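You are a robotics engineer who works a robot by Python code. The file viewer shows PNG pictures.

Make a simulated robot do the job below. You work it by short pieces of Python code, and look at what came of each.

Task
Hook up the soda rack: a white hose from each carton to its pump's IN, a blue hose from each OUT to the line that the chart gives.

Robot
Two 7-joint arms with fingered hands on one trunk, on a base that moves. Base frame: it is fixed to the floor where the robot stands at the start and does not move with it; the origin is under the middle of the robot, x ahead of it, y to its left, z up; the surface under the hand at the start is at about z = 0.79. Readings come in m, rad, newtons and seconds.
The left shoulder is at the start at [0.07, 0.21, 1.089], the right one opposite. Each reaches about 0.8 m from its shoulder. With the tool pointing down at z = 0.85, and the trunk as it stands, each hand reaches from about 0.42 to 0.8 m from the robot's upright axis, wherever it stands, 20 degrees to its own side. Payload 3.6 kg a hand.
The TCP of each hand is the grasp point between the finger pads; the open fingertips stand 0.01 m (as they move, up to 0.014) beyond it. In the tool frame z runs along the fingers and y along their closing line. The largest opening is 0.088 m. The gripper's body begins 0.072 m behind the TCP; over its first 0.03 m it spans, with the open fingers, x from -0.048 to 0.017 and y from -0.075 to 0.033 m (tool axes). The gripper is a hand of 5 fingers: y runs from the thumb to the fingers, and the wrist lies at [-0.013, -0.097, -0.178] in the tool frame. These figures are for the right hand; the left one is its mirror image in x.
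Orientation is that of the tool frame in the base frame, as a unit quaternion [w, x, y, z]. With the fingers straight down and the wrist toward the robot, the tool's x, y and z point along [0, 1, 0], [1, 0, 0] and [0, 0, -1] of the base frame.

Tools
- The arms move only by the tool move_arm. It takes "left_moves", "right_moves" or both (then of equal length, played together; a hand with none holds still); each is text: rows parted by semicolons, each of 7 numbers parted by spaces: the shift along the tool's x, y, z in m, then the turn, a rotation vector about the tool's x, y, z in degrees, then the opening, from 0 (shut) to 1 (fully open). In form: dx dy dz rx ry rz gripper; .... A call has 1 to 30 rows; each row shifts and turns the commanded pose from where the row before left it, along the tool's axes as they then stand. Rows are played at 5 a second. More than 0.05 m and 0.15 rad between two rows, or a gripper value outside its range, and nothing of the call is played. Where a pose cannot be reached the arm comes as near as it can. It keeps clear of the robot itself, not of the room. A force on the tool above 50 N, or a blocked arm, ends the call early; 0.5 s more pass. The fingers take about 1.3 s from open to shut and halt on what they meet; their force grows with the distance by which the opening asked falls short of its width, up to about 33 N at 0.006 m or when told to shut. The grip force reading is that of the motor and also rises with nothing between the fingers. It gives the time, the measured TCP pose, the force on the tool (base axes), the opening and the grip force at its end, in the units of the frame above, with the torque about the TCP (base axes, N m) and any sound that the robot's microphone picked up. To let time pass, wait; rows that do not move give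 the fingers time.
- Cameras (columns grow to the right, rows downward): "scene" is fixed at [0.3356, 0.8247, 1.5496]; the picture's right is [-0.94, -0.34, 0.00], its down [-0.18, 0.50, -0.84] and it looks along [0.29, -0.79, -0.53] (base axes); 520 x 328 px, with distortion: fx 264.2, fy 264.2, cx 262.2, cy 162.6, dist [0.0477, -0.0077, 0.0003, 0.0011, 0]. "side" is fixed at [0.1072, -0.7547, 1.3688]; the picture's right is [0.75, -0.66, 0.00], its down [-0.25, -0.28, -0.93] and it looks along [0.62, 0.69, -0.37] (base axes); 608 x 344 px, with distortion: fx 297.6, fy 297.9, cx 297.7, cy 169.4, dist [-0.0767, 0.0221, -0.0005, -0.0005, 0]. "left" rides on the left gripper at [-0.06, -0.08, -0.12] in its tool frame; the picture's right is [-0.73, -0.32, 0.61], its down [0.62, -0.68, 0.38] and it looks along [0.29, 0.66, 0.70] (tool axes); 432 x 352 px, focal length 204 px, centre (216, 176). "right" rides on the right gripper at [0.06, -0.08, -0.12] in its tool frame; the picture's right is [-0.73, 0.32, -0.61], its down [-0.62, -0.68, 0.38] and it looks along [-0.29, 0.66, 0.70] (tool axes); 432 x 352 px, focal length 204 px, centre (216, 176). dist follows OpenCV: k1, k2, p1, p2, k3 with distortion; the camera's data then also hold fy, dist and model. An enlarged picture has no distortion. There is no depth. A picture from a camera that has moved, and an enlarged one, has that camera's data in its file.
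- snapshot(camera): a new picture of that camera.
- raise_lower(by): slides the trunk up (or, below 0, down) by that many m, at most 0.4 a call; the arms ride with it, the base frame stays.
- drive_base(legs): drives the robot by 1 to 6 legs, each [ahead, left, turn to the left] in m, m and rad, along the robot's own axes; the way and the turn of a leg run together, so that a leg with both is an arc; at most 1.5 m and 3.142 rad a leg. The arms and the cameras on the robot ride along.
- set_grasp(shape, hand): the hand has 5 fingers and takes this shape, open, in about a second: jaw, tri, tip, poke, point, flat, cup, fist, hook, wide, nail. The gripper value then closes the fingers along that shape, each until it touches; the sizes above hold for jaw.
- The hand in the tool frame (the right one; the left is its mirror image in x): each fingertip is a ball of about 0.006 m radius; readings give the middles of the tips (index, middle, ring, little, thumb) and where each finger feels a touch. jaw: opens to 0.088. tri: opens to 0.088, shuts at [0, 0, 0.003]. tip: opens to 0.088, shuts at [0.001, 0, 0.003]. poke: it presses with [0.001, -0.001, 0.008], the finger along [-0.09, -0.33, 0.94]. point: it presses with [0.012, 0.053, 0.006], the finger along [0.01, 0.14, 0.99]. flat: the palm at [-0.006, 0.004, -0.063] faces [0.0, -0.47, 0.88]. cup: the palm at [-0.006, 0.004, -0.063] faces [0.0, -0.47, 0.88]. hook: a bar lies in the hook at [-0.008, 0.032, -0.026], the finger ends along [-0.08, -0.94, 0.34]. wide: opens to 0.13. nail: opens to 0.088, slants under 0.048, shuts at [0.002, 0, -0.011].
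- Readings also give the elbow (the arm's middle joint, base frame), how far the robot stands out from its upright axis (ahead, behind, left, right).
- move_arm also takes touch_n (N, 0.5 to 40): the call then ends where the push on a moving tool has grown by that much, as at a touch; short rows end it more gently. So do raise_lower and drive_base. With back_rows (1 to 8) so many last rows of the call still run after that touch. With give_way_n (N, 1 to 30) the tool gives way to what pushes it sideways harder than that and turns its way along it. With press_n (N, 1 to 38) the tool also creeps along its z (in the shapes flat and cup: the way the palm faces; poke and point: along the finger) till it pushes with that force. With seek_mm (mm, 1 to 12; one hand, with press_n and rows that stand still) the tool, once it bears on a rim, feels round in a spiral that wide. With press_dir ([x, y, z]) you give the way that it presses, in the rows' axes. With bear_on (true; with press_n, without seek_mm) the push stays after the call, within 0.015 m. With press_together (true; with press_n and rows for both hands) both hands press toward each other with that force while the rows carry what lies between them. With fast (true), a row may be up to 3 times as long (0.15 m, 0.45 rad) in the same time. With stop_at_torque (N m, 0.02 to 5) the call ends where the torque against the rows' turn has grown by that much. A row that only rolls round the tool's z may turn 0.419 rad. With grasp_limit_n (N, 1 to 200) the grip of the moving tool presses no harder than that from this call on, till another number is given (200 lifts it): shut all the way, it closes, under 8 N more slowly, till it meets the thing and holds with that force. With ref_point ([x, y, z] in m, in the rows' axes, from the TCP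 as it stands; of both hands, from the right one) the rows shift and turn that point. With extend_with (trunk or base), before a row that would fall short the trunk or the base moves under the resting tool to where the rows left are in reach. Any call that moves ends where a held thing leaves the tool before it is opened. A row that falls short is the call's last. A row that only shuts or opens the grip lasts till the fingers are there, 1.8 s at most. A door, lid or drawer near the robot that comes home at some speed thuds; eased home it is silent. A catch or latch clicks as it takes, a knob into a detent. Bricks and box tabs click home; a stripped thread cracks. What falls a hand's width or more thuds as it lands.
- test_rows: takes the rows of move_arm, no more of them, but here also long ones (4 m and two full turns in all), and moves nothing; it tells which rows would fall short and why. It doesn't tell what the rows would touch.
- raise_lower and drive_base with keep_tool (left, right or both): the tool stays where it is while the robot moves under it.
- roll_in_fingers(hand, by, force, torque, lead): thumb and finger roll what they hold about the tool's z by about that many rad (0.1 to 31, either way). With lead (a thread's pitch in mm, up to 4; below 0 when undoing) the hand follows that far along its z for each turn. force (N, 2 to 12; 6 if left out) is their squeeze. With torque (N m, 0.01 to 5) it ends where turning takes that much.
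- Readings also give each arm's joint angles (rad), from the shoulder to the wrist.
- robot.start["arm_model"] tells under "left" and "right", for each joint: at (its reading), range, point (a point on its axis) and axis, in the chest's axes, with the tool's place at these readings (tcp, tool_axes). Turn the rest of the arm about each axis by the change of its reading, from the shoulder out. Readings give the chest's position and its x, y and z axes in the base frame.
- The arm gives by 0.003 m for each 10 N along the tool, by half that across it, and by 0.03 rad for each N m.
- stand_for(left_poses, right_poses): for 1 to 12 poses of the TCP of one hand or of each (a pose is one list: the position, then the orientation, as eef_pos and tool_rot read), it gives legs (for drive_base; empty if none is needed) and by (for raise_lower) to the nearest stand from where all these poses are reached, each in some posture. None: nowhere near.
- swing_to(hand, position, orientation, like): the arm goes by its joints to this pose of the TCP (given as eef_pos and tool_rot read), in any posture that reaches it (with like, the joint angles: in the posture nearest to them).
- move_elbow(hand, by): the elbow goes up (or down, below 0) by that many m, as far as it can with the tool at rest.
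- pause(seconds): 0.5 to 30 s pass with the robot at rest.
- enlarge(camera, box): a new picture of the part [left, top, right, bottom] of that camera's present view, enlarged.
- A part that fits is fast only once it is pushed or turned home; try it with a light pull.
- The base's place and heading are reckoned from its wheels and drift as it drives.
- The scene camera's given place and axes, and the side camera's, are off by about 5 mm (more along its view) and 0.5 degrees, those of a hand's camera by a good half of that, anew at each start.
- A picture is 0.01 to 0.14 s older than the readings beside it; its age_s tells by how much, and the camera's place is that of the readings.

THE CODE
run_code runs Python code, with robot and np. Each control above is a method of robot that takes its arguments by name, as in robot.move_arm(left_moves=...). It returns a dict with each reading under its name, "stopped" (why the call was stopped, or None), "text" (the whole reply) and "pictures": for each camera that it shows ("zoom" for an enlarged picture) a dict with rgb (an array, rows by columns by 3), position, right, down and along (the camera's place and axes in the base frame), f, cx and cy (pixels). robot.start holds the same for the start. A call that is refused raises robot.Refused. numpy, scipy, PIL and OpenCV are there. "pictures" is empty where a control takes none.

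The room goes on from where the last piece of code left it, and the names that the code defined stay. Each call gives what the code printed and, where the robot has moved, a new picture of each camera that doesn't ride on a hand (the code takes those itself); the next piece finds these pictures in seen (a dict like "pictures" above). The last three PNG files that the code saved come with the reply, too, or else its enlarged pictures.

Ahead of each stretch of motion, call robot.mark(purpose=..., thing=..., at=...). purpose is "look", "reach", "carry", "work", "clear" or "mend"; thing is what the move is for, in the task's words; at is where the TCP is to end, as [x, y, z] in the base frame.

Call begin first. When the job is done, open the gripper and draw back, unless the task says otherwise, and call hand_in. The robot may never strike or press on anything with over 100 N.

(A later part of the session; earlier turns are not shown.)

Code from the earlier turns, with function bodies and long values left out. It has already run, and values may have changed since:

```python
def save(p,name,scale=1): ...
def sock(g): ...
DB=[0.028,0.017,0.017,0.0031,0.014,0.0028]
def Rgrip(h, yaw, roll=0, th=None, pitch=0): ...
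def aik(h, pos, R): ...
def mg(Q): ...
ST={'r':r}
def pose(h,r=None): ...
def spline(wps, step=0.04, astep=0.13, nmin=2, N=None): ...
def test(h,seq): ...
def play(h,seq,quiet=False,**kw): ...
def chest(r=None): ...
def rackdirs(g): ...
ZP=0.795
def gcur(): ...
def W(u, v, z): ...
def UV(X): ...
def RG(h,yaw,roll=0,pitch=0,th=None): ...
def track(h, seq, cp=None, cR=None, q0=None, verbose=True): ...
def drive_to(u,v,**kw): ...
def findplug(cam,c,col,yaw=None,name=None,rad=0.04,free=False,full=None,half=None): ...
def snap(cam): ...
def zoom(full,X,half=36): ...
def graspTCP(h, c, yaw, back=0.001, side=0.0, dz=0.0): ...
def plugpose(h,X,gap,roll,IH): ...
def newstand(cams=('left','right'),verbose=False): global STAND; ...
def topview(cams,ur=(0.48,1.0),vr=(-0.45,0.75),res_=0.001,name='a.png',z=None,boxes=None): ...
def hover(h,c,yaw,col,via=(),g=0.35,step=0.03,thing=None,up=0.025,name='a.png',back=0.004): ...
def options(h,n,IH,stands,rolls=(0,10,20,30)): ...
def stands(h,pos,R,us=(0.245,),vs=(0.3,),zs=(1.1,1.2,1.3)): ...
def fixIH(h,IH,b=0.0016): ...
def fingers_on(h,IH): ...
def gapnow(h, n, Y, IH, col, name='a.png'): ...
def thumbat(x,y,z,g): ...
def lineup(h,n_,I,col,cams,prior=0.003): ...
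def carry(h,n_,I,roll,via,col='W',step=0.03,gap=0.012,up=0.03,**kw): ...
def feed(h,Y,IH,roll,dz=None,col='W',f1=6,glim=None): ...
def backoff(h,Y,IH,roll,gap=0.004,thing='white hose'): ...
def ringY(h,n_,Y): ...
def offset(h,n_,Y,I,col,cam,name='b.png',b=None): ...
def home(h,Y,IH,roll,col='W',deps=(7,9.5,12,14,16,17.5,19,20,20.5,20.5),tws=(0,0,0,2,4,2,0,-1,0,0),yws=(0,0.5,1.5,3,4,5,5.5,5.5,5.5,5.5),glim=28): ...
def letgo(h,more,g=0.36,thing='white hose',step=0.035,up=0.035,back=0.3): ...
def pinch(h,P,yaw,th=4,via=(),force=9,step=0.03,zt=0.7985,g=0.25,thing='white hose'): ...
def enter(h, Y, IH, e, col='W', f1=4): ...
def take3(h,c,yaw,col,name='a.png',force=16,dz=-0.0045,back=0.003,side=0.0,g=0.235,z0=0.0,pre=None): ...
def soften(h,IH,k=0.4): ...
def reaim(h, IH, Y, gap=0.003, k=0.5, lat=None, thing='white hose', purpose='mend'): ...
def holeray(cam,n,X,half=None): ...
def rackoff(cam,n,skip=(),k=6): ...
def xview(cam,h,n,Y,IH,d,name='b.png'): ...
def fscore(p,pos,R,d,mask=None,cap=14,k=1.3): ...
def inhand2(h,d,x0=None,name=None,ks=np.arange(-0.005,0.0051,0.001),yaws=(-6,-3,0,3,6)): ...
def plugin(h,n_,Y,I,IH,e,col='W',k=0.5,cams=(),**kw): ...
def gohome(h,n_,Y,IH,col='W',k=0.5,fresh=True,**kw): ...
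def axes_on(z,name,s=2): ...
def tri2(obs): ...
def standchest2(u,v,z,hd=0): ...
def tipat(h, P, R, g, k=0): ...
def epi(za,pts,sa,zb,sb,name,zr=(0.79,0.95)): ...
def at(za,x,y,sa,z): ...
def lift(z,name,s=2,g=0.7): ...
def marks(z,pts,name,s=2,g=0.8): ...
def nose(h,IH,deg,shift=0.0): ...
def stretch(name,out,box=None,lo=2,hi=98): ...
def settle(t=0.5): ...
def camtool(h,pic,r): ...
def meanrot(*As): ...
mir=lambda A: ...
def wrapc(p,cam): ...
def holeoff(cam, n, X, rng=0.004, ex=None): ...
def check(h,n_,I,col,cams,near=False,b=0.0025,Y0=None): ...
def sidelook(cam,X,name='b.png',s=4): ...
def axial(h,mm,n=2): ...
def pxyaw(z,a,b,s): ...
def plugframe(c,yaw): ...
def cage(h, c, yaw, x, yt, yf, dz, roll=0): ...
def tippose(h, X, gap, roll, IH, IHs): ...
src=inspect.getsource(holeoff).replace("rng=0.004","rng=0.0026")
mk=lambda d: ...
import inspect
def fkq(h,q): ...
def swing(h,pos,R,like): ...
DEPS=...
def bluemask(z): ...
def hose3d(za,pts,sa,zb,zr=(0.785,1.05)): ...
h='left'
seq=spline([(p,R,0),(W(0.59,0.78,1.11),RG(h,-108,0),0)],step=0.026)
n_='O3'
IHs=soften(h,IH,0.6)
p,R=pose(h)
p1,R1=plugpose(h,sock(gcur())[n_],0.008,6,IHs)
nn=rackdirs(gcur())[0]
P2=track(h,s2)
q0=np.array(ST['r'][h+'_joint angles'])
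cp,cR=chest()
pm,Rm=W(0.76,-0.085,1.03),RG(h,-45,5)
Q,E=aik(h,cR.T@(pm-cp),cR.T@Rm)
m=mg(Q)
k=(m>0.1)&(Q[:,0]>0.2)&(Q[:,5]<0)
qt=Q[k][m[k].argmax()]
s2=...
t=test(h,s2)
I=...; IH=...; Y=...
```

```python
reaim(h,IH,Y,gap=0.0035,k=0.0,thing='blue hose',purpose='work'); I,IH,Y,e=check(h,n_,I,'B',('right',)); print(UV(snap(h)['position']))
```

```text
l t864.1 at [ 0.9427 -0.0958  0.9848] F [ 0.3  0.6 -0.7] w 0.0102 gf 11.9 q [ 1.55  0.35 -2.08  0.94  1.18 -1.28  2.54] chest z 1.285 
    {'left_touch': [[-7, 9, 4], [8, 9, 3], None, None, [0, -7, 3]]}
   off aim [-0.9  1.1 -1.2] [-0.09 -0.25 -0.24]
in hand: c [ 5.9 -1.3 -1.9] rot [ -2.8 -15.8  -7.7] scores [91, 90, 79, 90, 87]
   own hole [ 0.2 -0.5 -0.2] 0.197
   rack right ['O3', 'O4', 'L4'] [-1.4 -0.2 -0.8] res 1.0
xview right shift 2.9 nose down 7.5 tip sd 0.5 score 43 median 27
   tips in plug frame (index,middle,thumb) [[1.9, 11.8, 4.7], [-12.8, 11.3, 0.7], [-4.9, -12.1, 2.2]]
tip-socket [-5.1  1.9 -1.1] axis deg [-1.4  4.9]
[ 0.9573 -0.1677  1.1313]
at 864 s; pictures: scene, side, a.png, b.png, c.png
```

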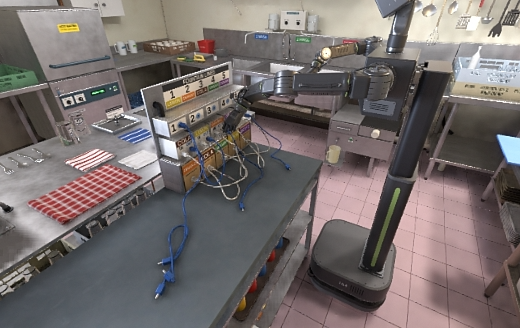

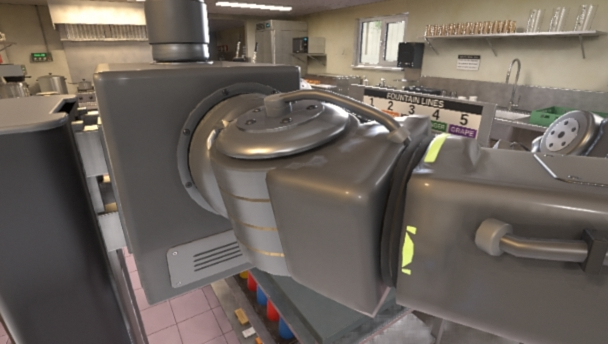

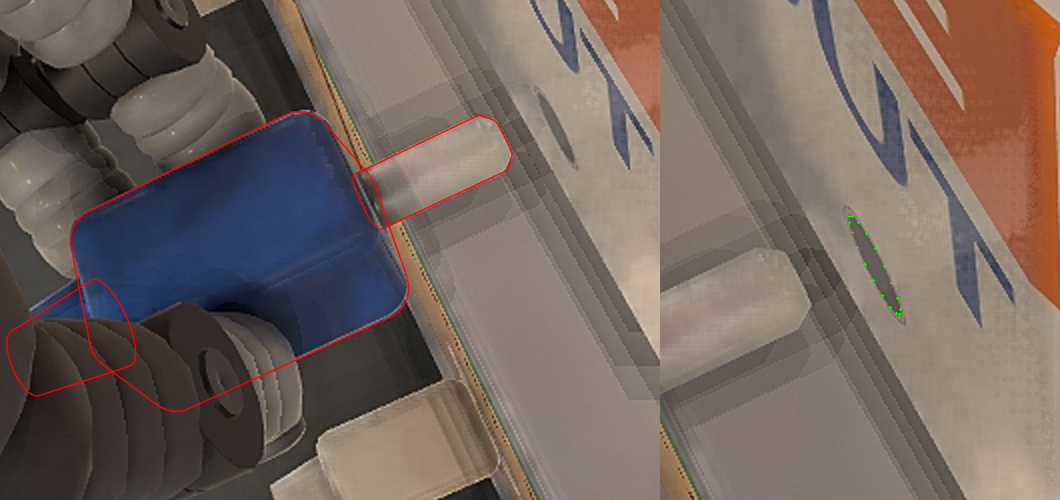

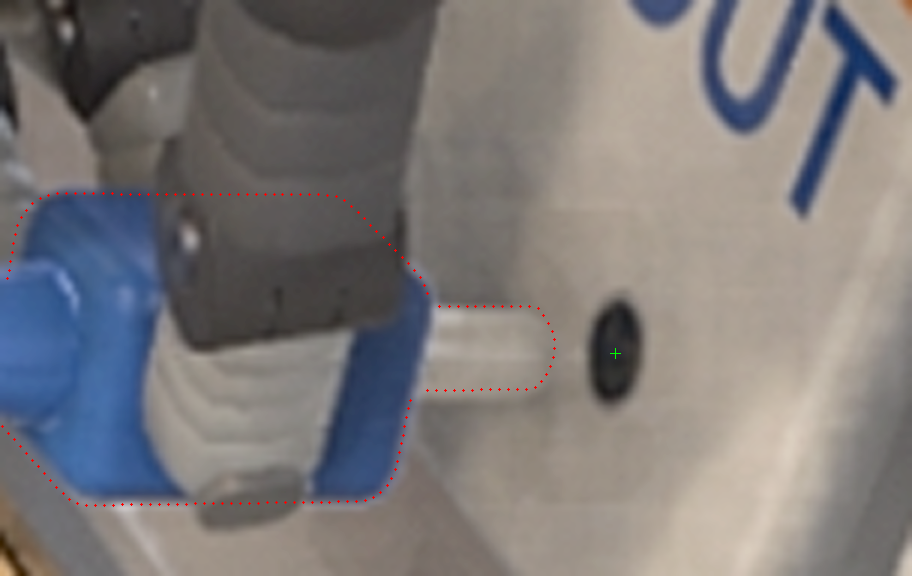

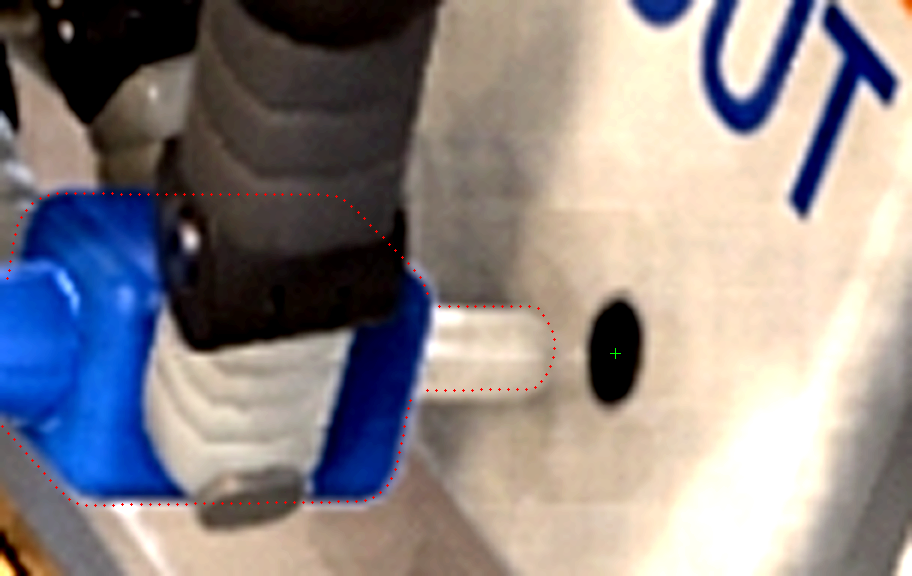

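```python
ok=plugin(h,n_,Y,I,IH,e*np.array([1,0.85,0.85]),'B',k=0.5,glim=22,**DEPS); sidelook('right',Y,'b.png')
```

```text
tip-socket [3.1 0.9 0.1] axis deg [-1.1  4.6]
   F [-3.   0.1  0.2] T [0.03 0.   0.01] gf 17.9 heard None 
in hand: c [ 5.1 -0.6 -3.2] rot [  1.9 -14.4  -9.2] scores [76, 64, 68, 50, 75]
   rack left ['L3'] [0.1 1.3 0.6] res 0.1
tip-socket [ 1.8 -2.9  0.5] axis deg [-6.5  9.7]
NOT IN
at 866 s; pictures: scene, side, a.png, b.png
```

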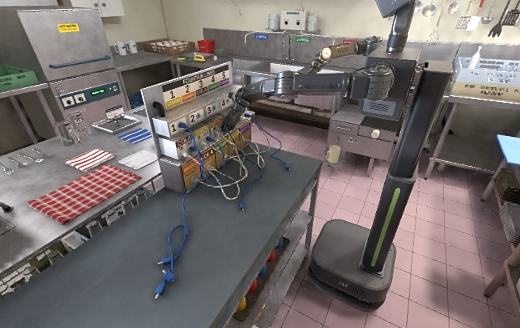

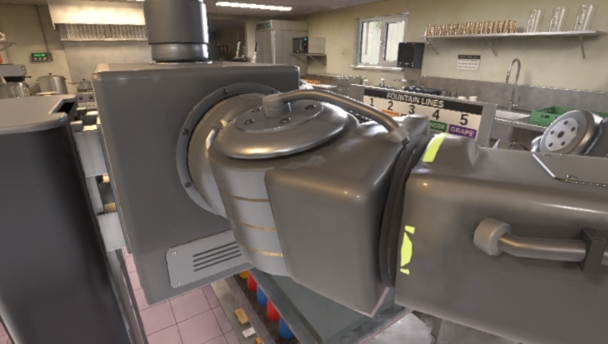

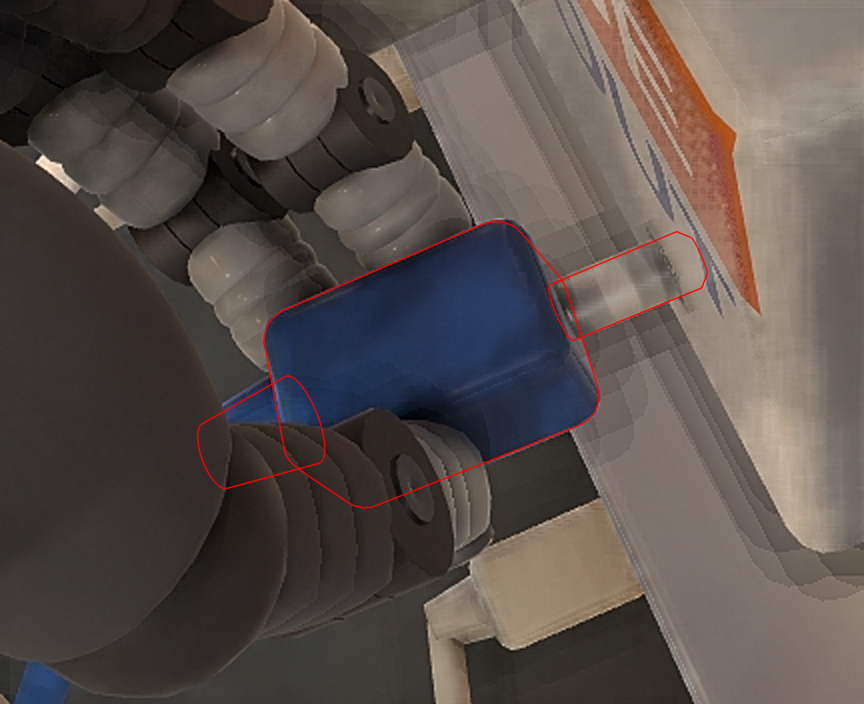

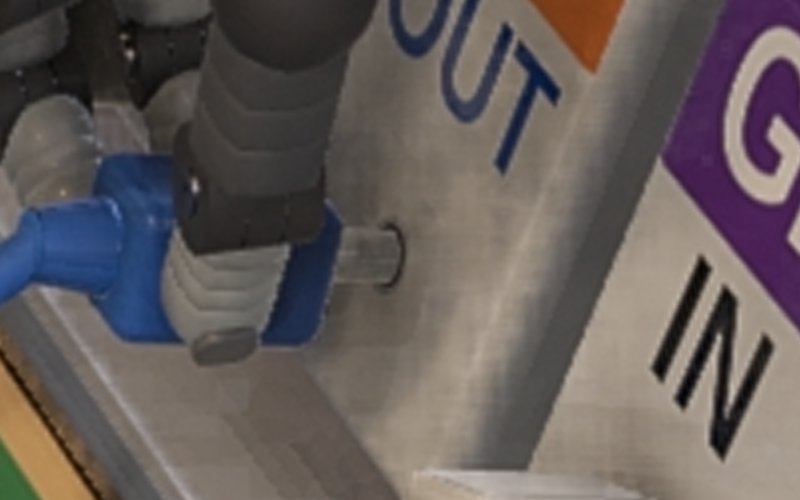

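```python
ok=gohome(h,n_,Y,IH,'B',k=0.6,fresh=False,glim=23,**DEPS); sidelook('right',Y,'b.png'); topview(['scene'],ur=(0.45,1.0),vr=(-0.4,0.7),name='c.png')
```

```text
camera over by 5.8 tilt 2.3
   F [-14.2   0.5  -1.7] T [-0.    0.09  0.01] gf 23.4 heard snap  t 868.5
   M [-0.007 -0.017  0.002] cam u 0.9874
   gap 1.9 side 0.4 yaw -0.1
snap
at 869 s; pictures: scene, side, a.png, b.png, c.png
```

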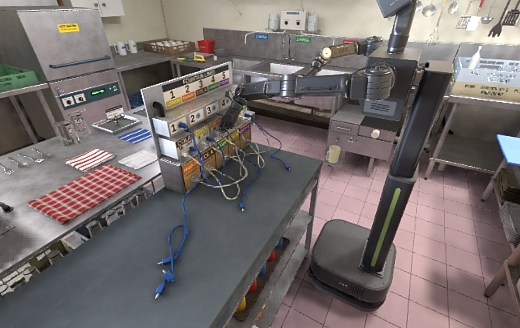

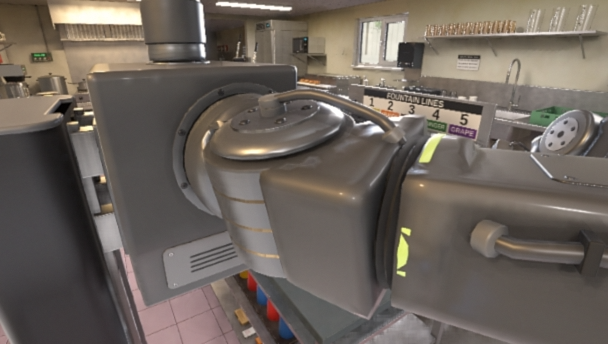

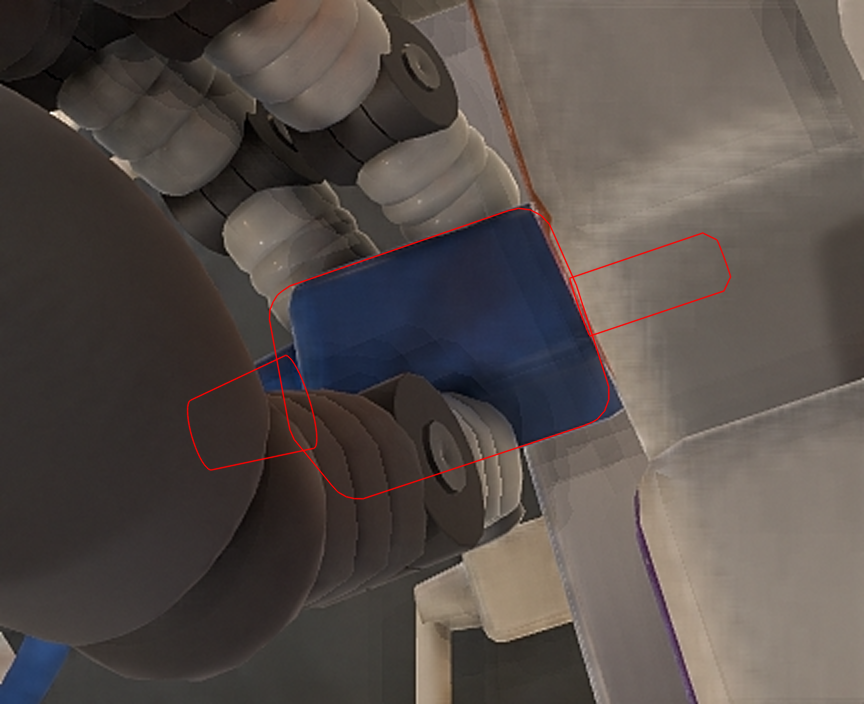

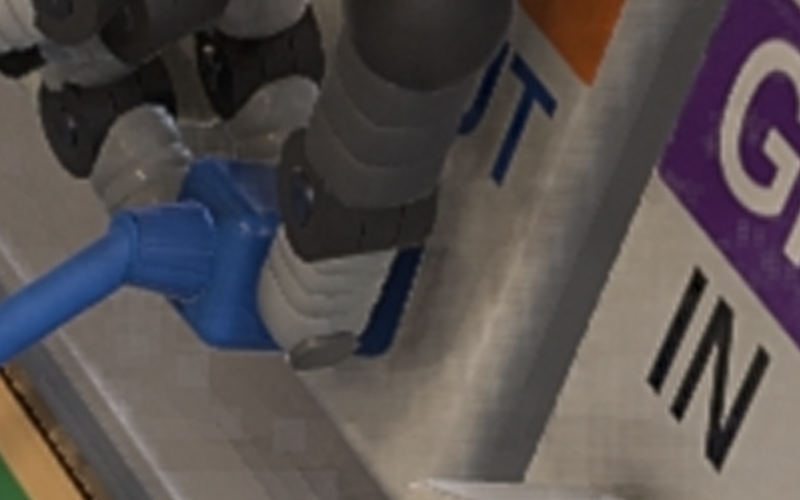

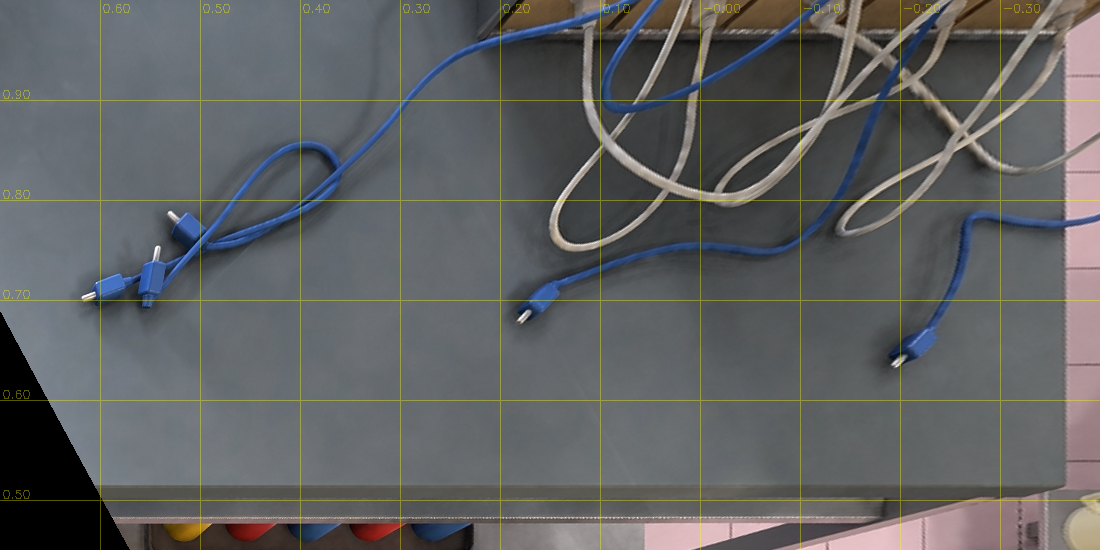

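```python
fs=snap('scene'); marks(zoom(fs,W(0.76,0.49,0.80),44),[],'a.png',2,0.65); marks(zoom(fs,W(0.73,0.14,0.81),44),[],'b.png',2,0.7); marks(zoom(snap('right'),W(0.72,0.15,0.81),40),[],'c.png',2,0.7)
PT=findplug('scene',W(0.70,0.16,ZP),'B',rad=0.02); PB1=findplug('scene',W(0.71,0.59,ZP),'B',rad=0.012,yaw=np.radians(115)+gcur()[2])
```

```text
plug B scene [0.6965 0.1645 0.7987] yaw -43.8 moved [-2.8  5.   0. ] score 57 
plug B scene [0.7086 0.5934 0.7987] yaw 110.5 moved [-0.9  3.6  0. ] score 58
at 869 s; pictures: a.png, b.png, c.png
```

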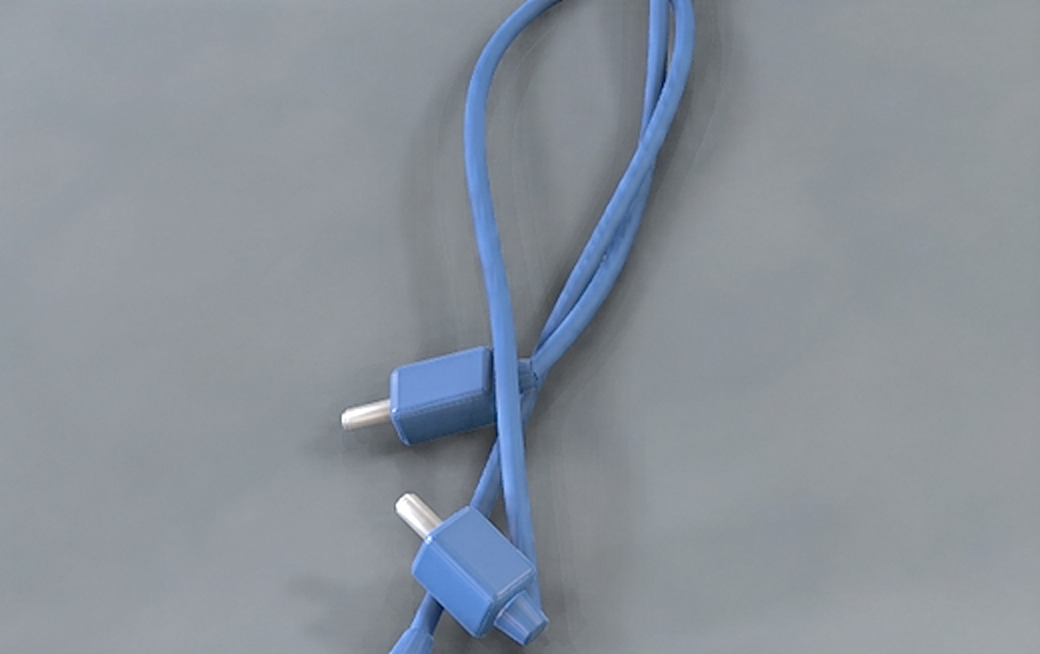

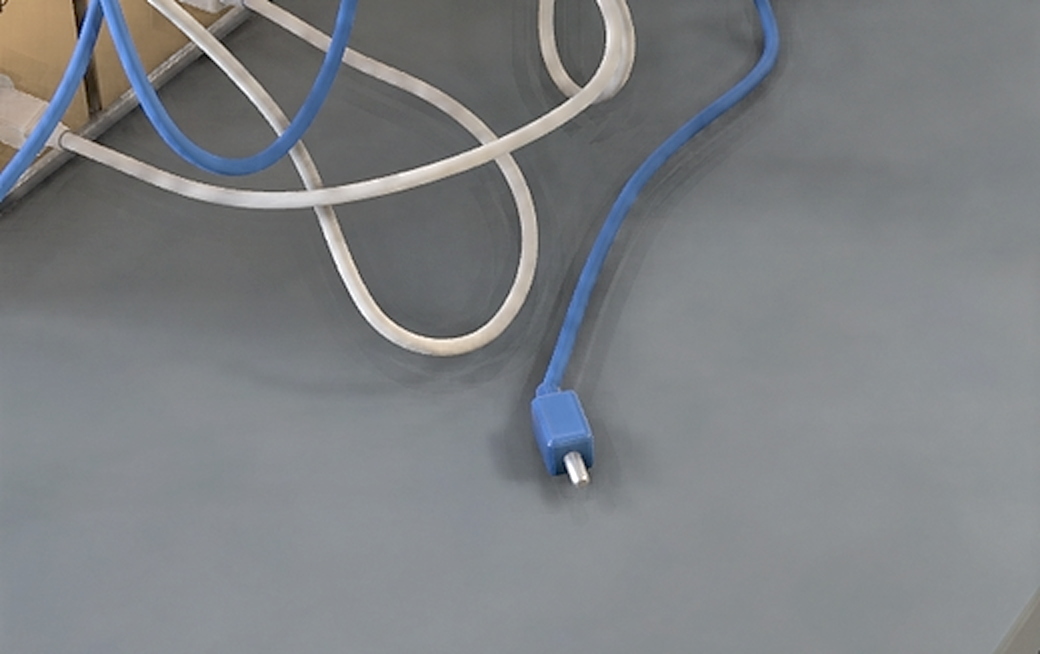

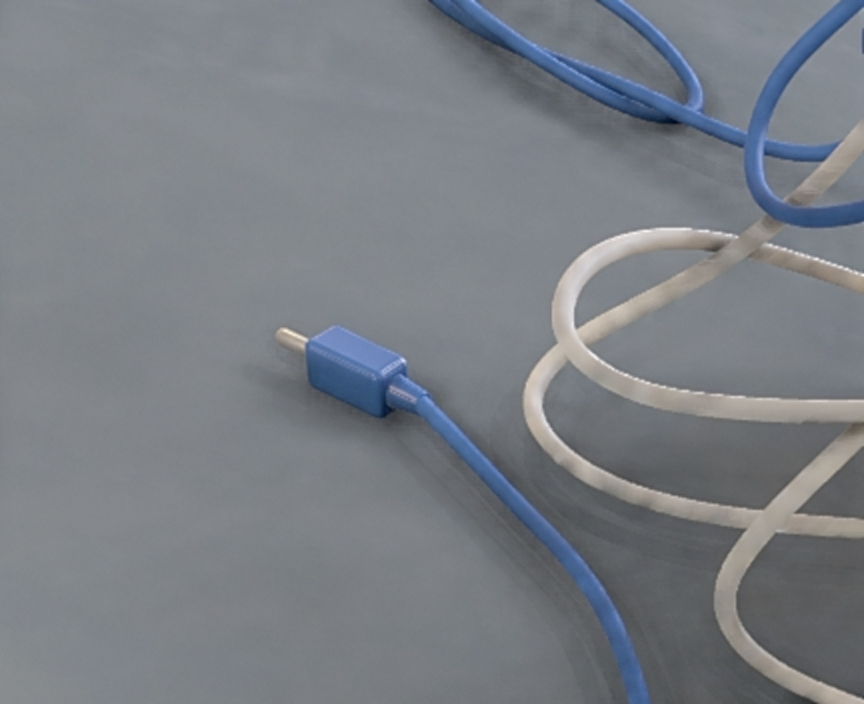

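```python
R0=Rgrip('right',0).T; IHr0=(R0@np.array([0.004,0,-0.003]),R0)
PT=findplug('scene',PT[0],'B',rad=0.012,yaw=np.radians(136)+gcur()[2]); pg,Rg=graspTCP('right',PT[0],PT[1],back=0.004)
stands('right',pg,Rg,vs=(0.15,0.2,0.25,0.3,0.35,0.4),zs=(1.25,1.29))
options('right','L2',IHr0,[(0.246,v,z) for v in(0.2,0.25,0.3,0.35) for z in(1.29,)],rolls=(0,10,20))
print(ST['r']['right_joint angles'],UV(pose('right')[0]))
```

```text
plug B scene [0.6969 0.1641 0.7987] yaw 136.5 moved [ 0.3 -0.4  0. ] score 58 
u 0.245 z 1.25 {0.15: 0.67, 0.2: 0.69, 0.25: 0.69, 0.3: 0.68, 0.35: 0.65, 0.4: 0.6}
u 0.245 z 1.29 {0.15: 0.58, 0.2: 0.6, 0.25: 0.6, 0.3: 0.59, 0.35: 0.56, 0.4: 0.5}
(0.246, 0.2, 1.29) {0: [0.1, -5], 10: [0.18, 0.11], 20: [0.25, 0.22]}
(0.246, 0.25, 1.29) {0: [0.13, 0.16], 10: [0.22, 0.22], 20: [0.29, 0.26]}
(0.246, 0.3, 1.29) {0: [0.16, 0.19], 10: [0.22, 0.25], 20: [0.28, 0.26]}
(0.246, 0.35, 1.29) {0: [0.17, 0.23], 10: [0.25, 0.26], 20: [0.32, 0.24]}
[1.77, 1.208, -1.834, 2.061, 1.981, -0.812, 0.003] [ 0.681  -0.5238  1.1143]
at 869 s; pictures: 3389_zoom.png, 3390_zoom.png
```

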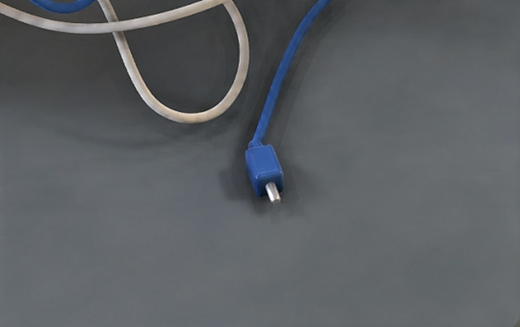

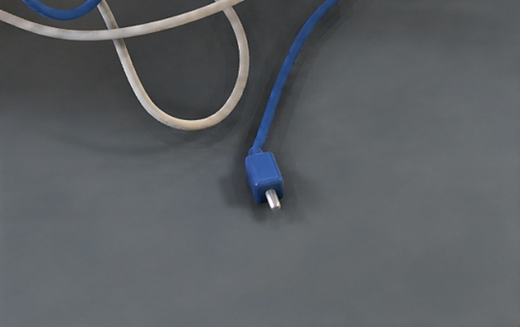

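```python
h='left'; Rpk=RG('left',-135,0,th=np.radians(22))
r=letgo(h,[(W(0.86,-0.11,1.06),RG(h,-14,2,th=np.radians(25)),0.35),(W(0.74,-0.16,1.10),RG(h,-70,0,th=np.radians(22)),0.35),(W(0.675,-0.19,1.11),Rpk,0.35)],thing='blue hose')
save(zoom(snap('right'),sock(gcur())['O3'],40),'c.png',1.5)
if r:
    robot.mark(purpose='reach',thing='blue hose',at=pg.round(3).tolist()); drive_to(0.246,0.30); newstand()
    h='right'; c,yaw=findplug('left',PT[0],'B',yaw=PT[1],rad=0.02,name='a.png',free=True); save(snap('right'),'b.png',2)
```

```text
margins [10, 10, 18, 15, 16, 18, 19, 19, 20, 22, 25, 29, 27, 24, 22, 22, 23, 25, 28, 31, 36, 40, 43] max step 0.33 end [ 1.78  1.23 -1.86  2.08  1.96 -0.8   0.02]
l t875.1 at [ 0.6725 -0.1886  1.1077] F [ 0.1 -1.   0.5] w 0.0314 gf 0.2 q [ 1.86  1.24 -1.98  2.11  1.97 -0.74 -0.01] chest z 1.288 
   off aim [-2.3  1.7 -2.3] [-0.35 -0.56 -0.31]
drove [-0.006  0.658] 0 now [0.251 0.311 1.288] hd -0.0102 [0.2886, 0.2727, -0.163] t 878.8 
left ['L2', 'L3', 'O4']
right []
stand 11 rack moved [-1.  -1.9  1. ] base at [0.252 0.313 1.288]
plug B left [0.696  0.1632 0.7993] yaw 135.6 moved [-2.3 -3.   0.6] score 59 roll,pitch [-2.9 -3.7] score 61
at 879 s; pictures: scene, side, c.png, a.png, b.png
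```

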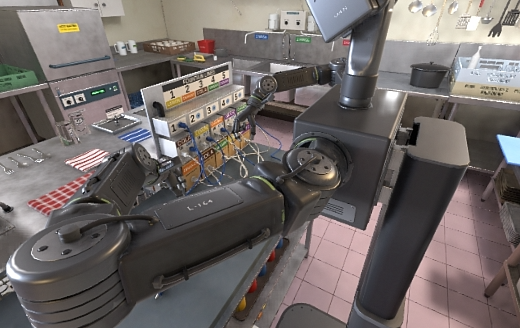

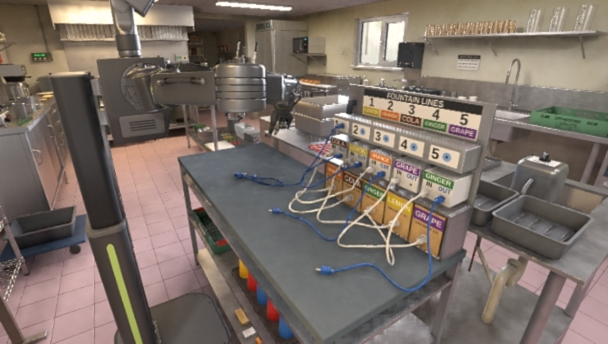

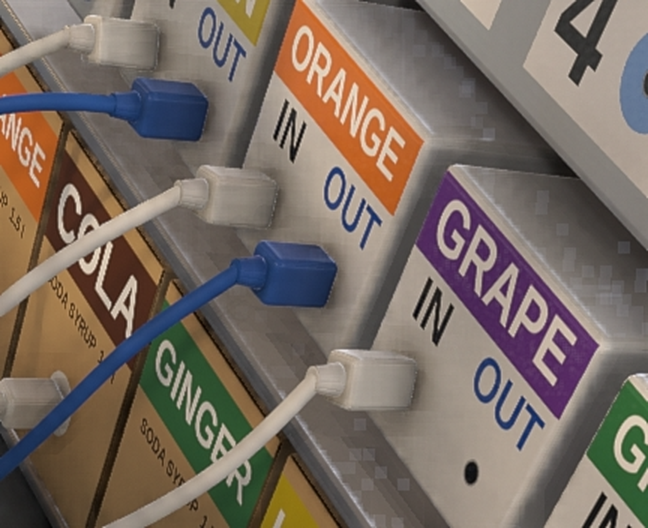

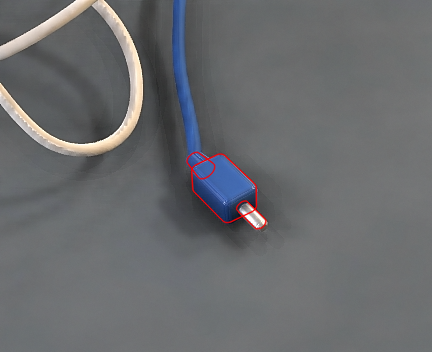

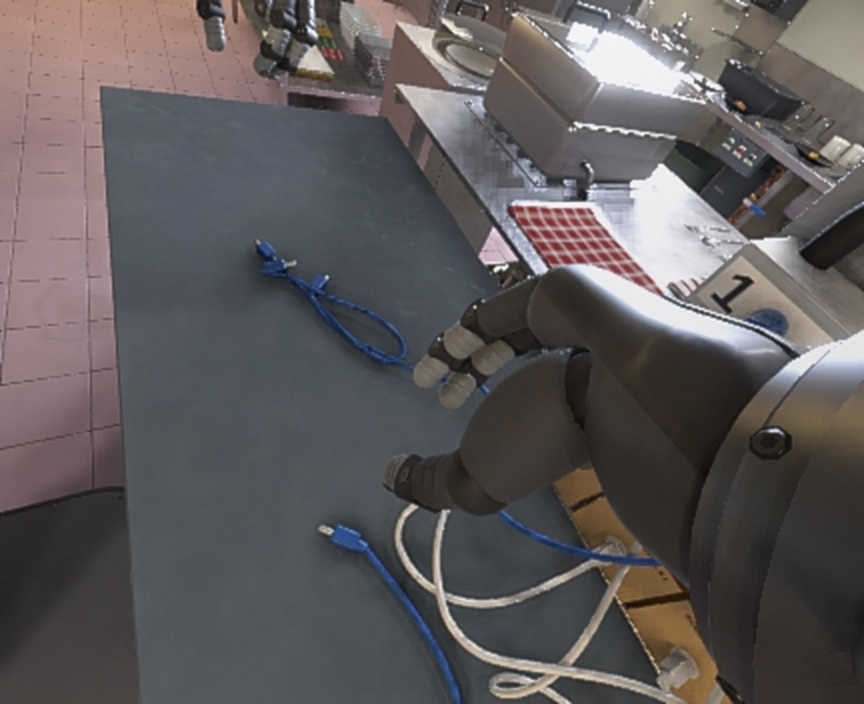

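```python
c[2]=ZP; res=hover(h,c,yaw,'B',[(W(0.675,0.165,0.92),RG(h,136,0),0.33)],back=0.003,g=0.33,step=0.035); c,yaw=res[:2]; marks(zoom(snap('left'),c+[0,0,0.04],55),[],'b.png',2)
```

```text
margins [46, 48, 51, 56, 62, 70, 78, 77, 70, 66] max step 0.13 end [ 0.94  0.82 -1.64  1.4   2.16 -0.53 -0.69]
r t881.4 at [0.6982 0.1579 0.8285] F [ 0.1 -0.1 -0.1] w 0.0288 gf 0.0 q [ 0.96  0.83 -1.69  1.42  2.21 -0.5  -0.71] chest z 1.288 
   off aim [-0.8 -2.  -0. ] [ 0.32  0.01 -0.04]
refit [0.6981 0.1607 0.7987] yaw 137.1 moved [ 1.7 -2.8  0. ] score 47
at 881 s; pictures: scene, side, a.png, b.png
```

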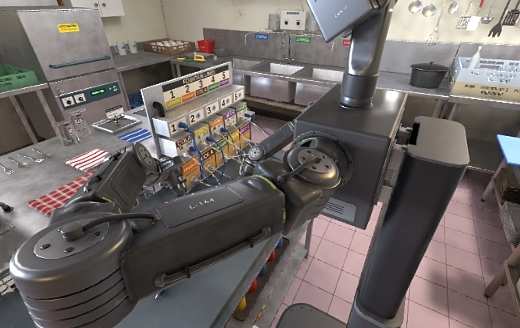

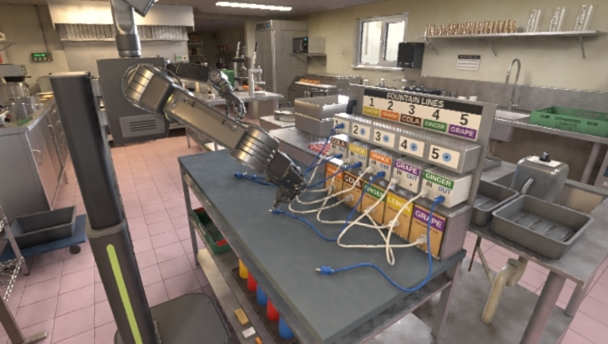

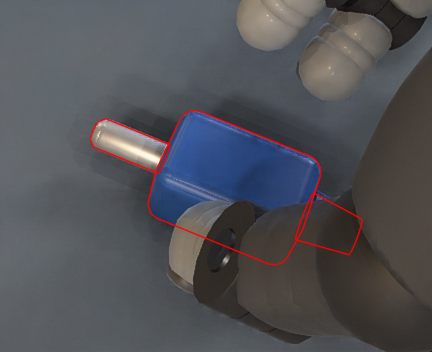

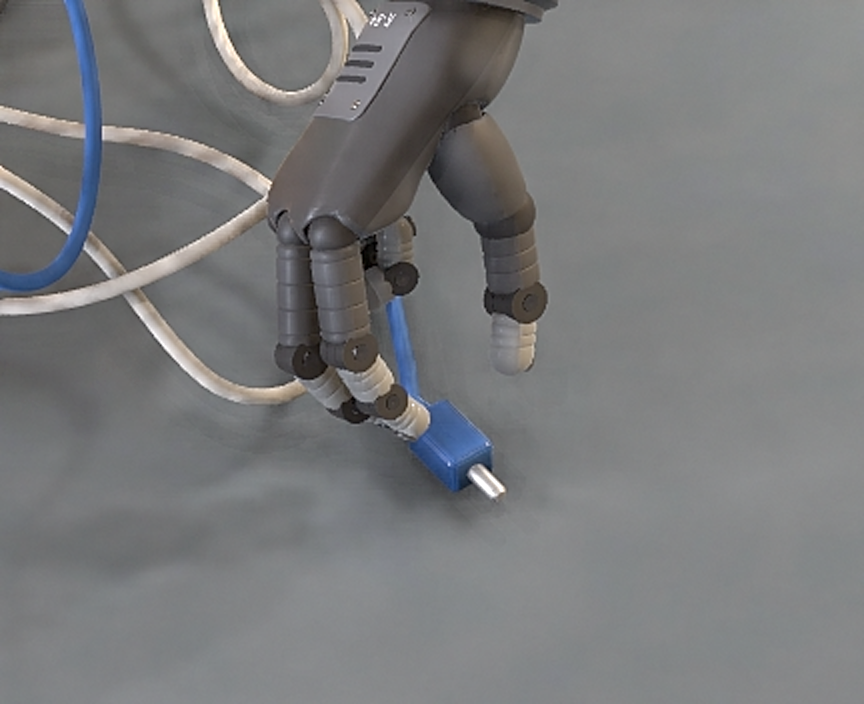

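```python
I=take3(h,c,yaw,'B',back=0.0035); marks(zoom(snap('left'),c+[0,0,0.02],45),[],'b.png',2)
```

```text
r t884.3 at [0.7021 0.161  0.8014] F [ 0.9  1.4 11.4] w 0.0101 gf 16.2 q [ 0.91  0.76 -1.66  1.28  2.28 -0.54 -0.85] chest z 1.288 
    {'right_touch': [[9, 7, 4], [-9, 11, 6], None, None, [-1, -8, 2]]}
   off aim [1.4 3.5 2.4] [-0.02 -0.4   0.07]
in hand: c [ 4.2  0.8 -4.3] rot [-6.5 -0.5  5.8] scores [61, 46, 51, 49, 57]
   depth bias vs table -1.9
   tips in plug frame (index,middle,thumb) [[4.4, -13.3, 2.1], [-11.6, -12.6, -4.0], [-2.8, 10.1, 2.1]]
at 884 s; pictures: scene, side, a.png, b.png
```

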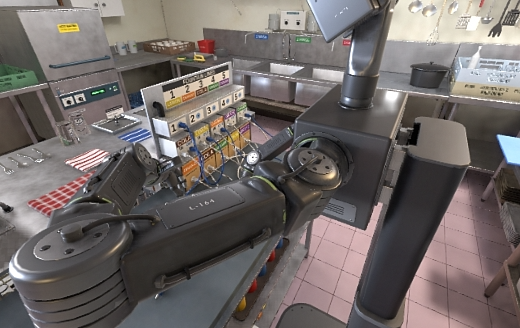

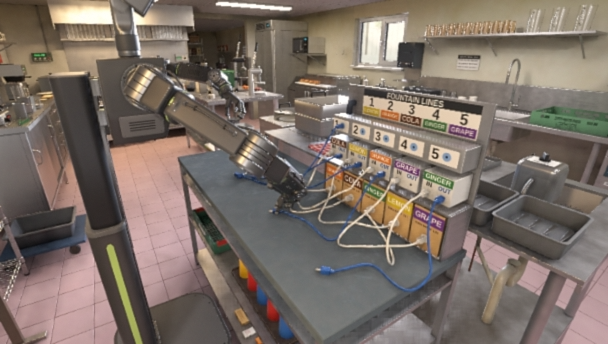

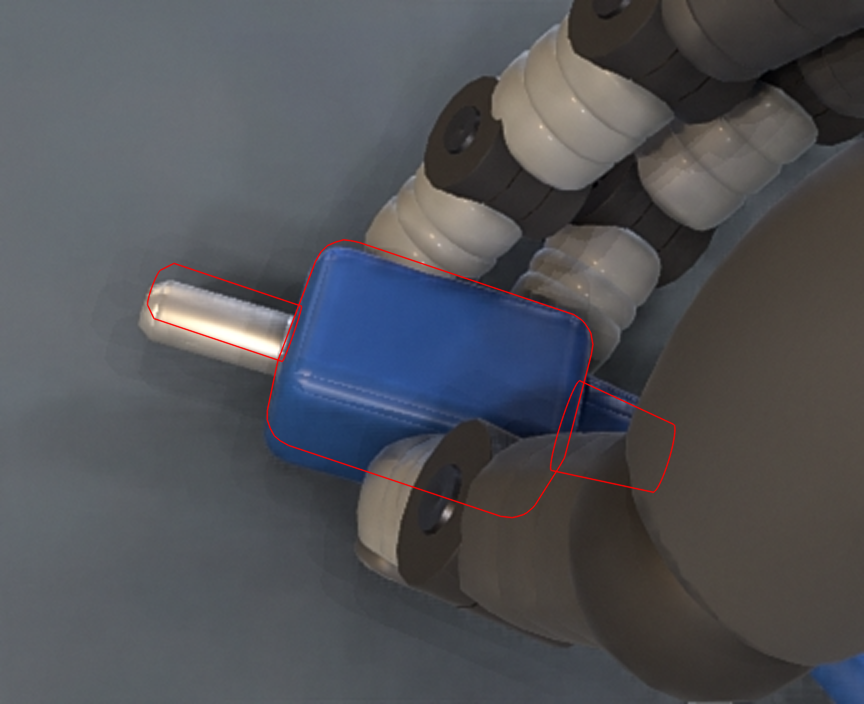

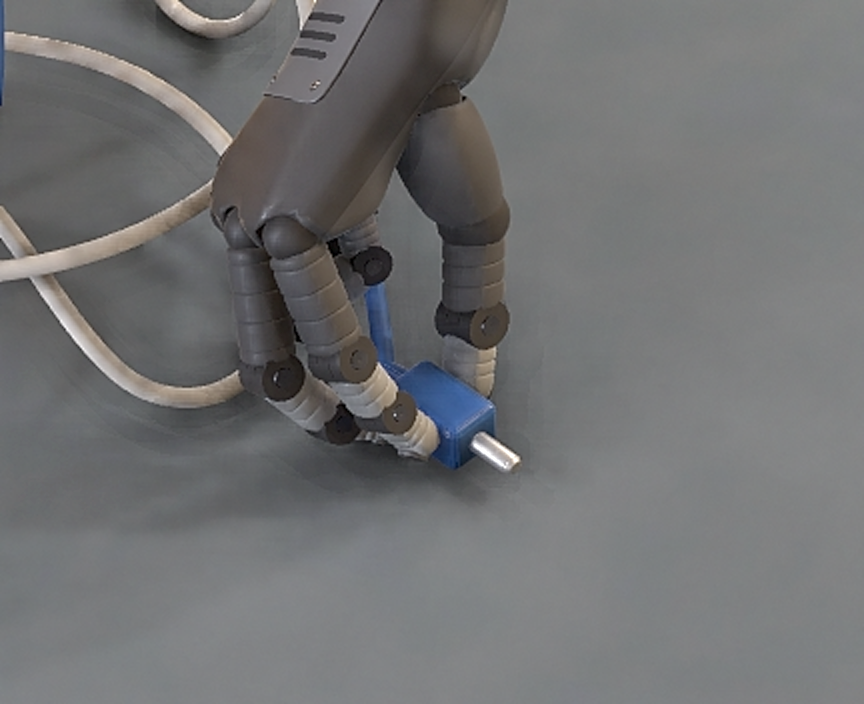

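```python
I=inhand2(h,DB,x0=(I[0]+I[1]@np.array([0,0.0025,0.001]),IHr0[1]),name='a.png'); n_='L2'
via=[(W(0.69,0.15,0.88),RG(h,130,0),0),(W(0.69,0.09,0.99),RG(h,95,4),0),(W(0.76,0.04,1.08),RG(h,48,9),0),(W(0.86,0.034,1.11),RG(h,8,12),0)]
r=carry(h,n_,(I[0],soften(h,I,0.6)[1]),12,via,col='B',gap=0.008,step=0.028)
if r: I,IH,Y,e=check(h,n_,I,'B',('left',))
```

```text
in hand: c [ 3.9  2.5 -2.8] rot [-1.7  0.5  8.3] scores [94, 94, 94, 94, 80]
margins [58, 61, 66, 75, 81, 70, 59, 51, 44, 37, 33, 31, 31, 31, 34, 37, 35, 30, 26, 23, 21, 20, 20, 22, 22, 22] max step 0.32 end [ 1.86  0.37 -2.29  0.99  1.55 -1.19  2.49]
r t890.1 at [0.9577 0.0344 1.101 ] F [ 0.1 -0.4  0.4] w 0.0089 gf 11.2 q [ 1.78  0.41 -2.08  0.99  1.38 -1.3   2.48] chest z 1.29 
    {'right_touch': [[7, 7, 4], [-9, 9, 3], None, None, [-2, -9, 3]]}
   off aim [ 2.2  2.3 -2.4] [ 0.07  0.48 -0.2 ]
in hand: c [ 3.3  3.  -3.9] rot [-1.5 -3.2  9.6] scores [70, 73, 58, 72, 71]
   rack right ['L3', 'L4'] [ 0.4  0.6 -0.5] res 0.4
   own hole [ 0.1 -0.1  0.1] 0.127
   tips in plug frame (index,middle,thumb) [[3.7, -12.8, 5.0], [-10.4, -13.3, -0.6], [-1.9, 11.2, 2.8]]
tip-socket [-7.4  4.4 -1.9] axis deg [3.5 3.9]
at 890 s; pictures: scene, side, a.png, c.png
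```

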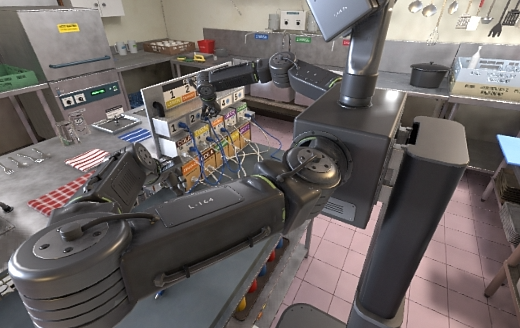

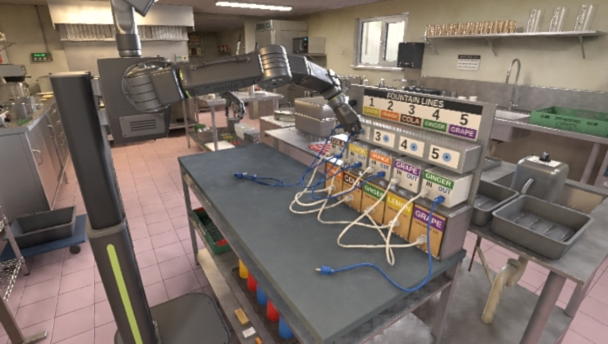

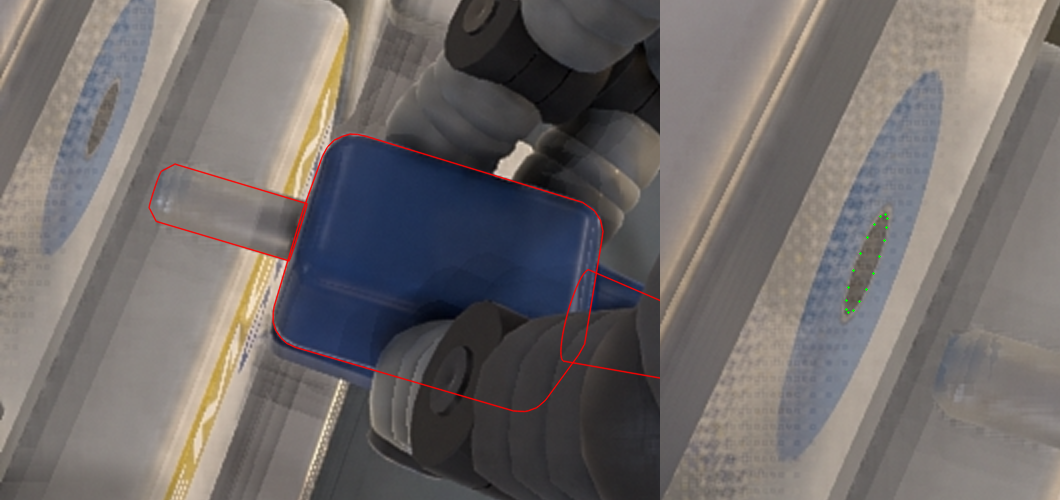

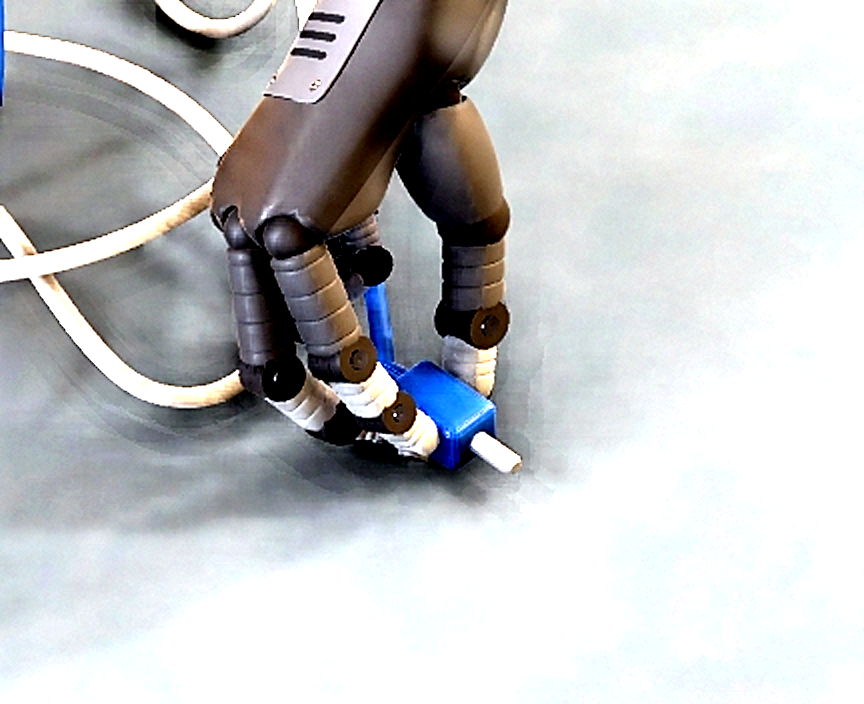

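```python
fl=snap('left'); save(fl,'a.png',2); sidelook('left',Y,'b.png'); sidelook('side',Y,'c.png')
```

```text
at 890 s; pictures: a.png, b.png, c.png
```

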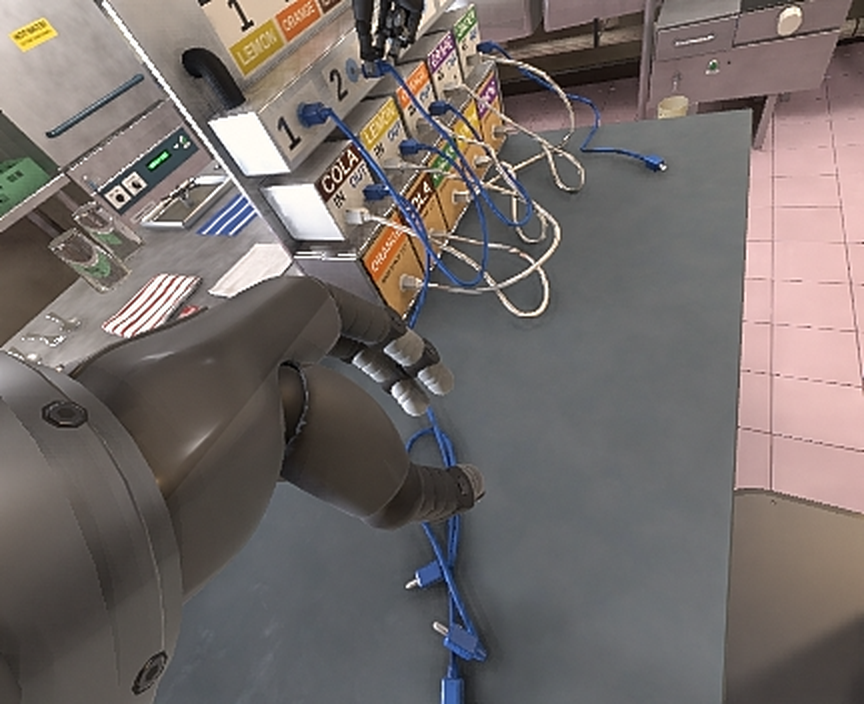

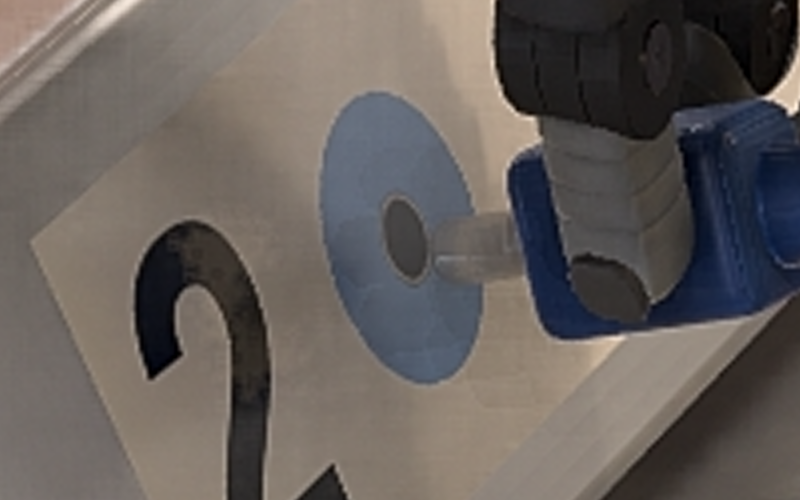

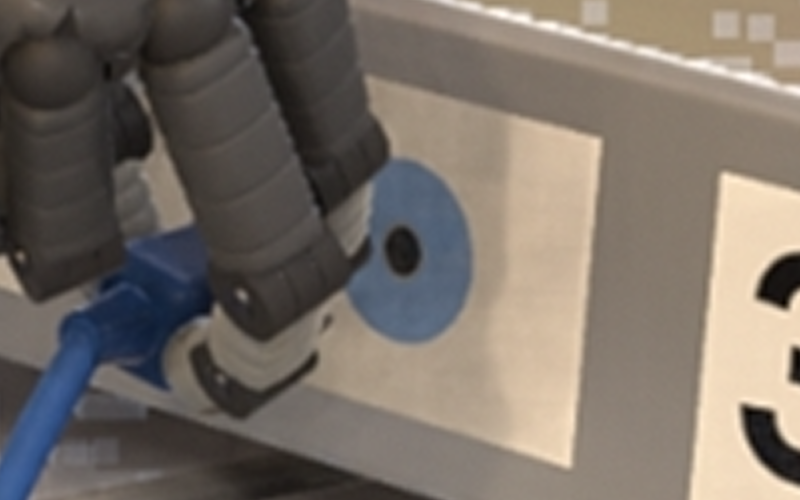

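```python
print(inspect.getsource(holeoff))
src=inspect.getsource(xview).replace("        if o is None: return None\n","        if o is None:\n            q=holeoff(cam,n,X); print('   cross own hole',(Rz(-gcur()[2])@q[0]*1000).round(1),round(q[1],3))\n            if q[1]<0.04: return None\n            o=q[0]\n")
XVIEW_SRC=src; exec(src)
I,IH,Y,e=check(h,n_,I,'B',('left',))
```

```text
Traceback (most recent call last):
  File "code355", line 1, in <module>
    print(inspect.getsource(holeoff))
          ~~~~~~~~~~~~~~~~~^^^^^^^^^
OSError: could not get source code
at 890 s; pictures: none, as the robot has not moved
```

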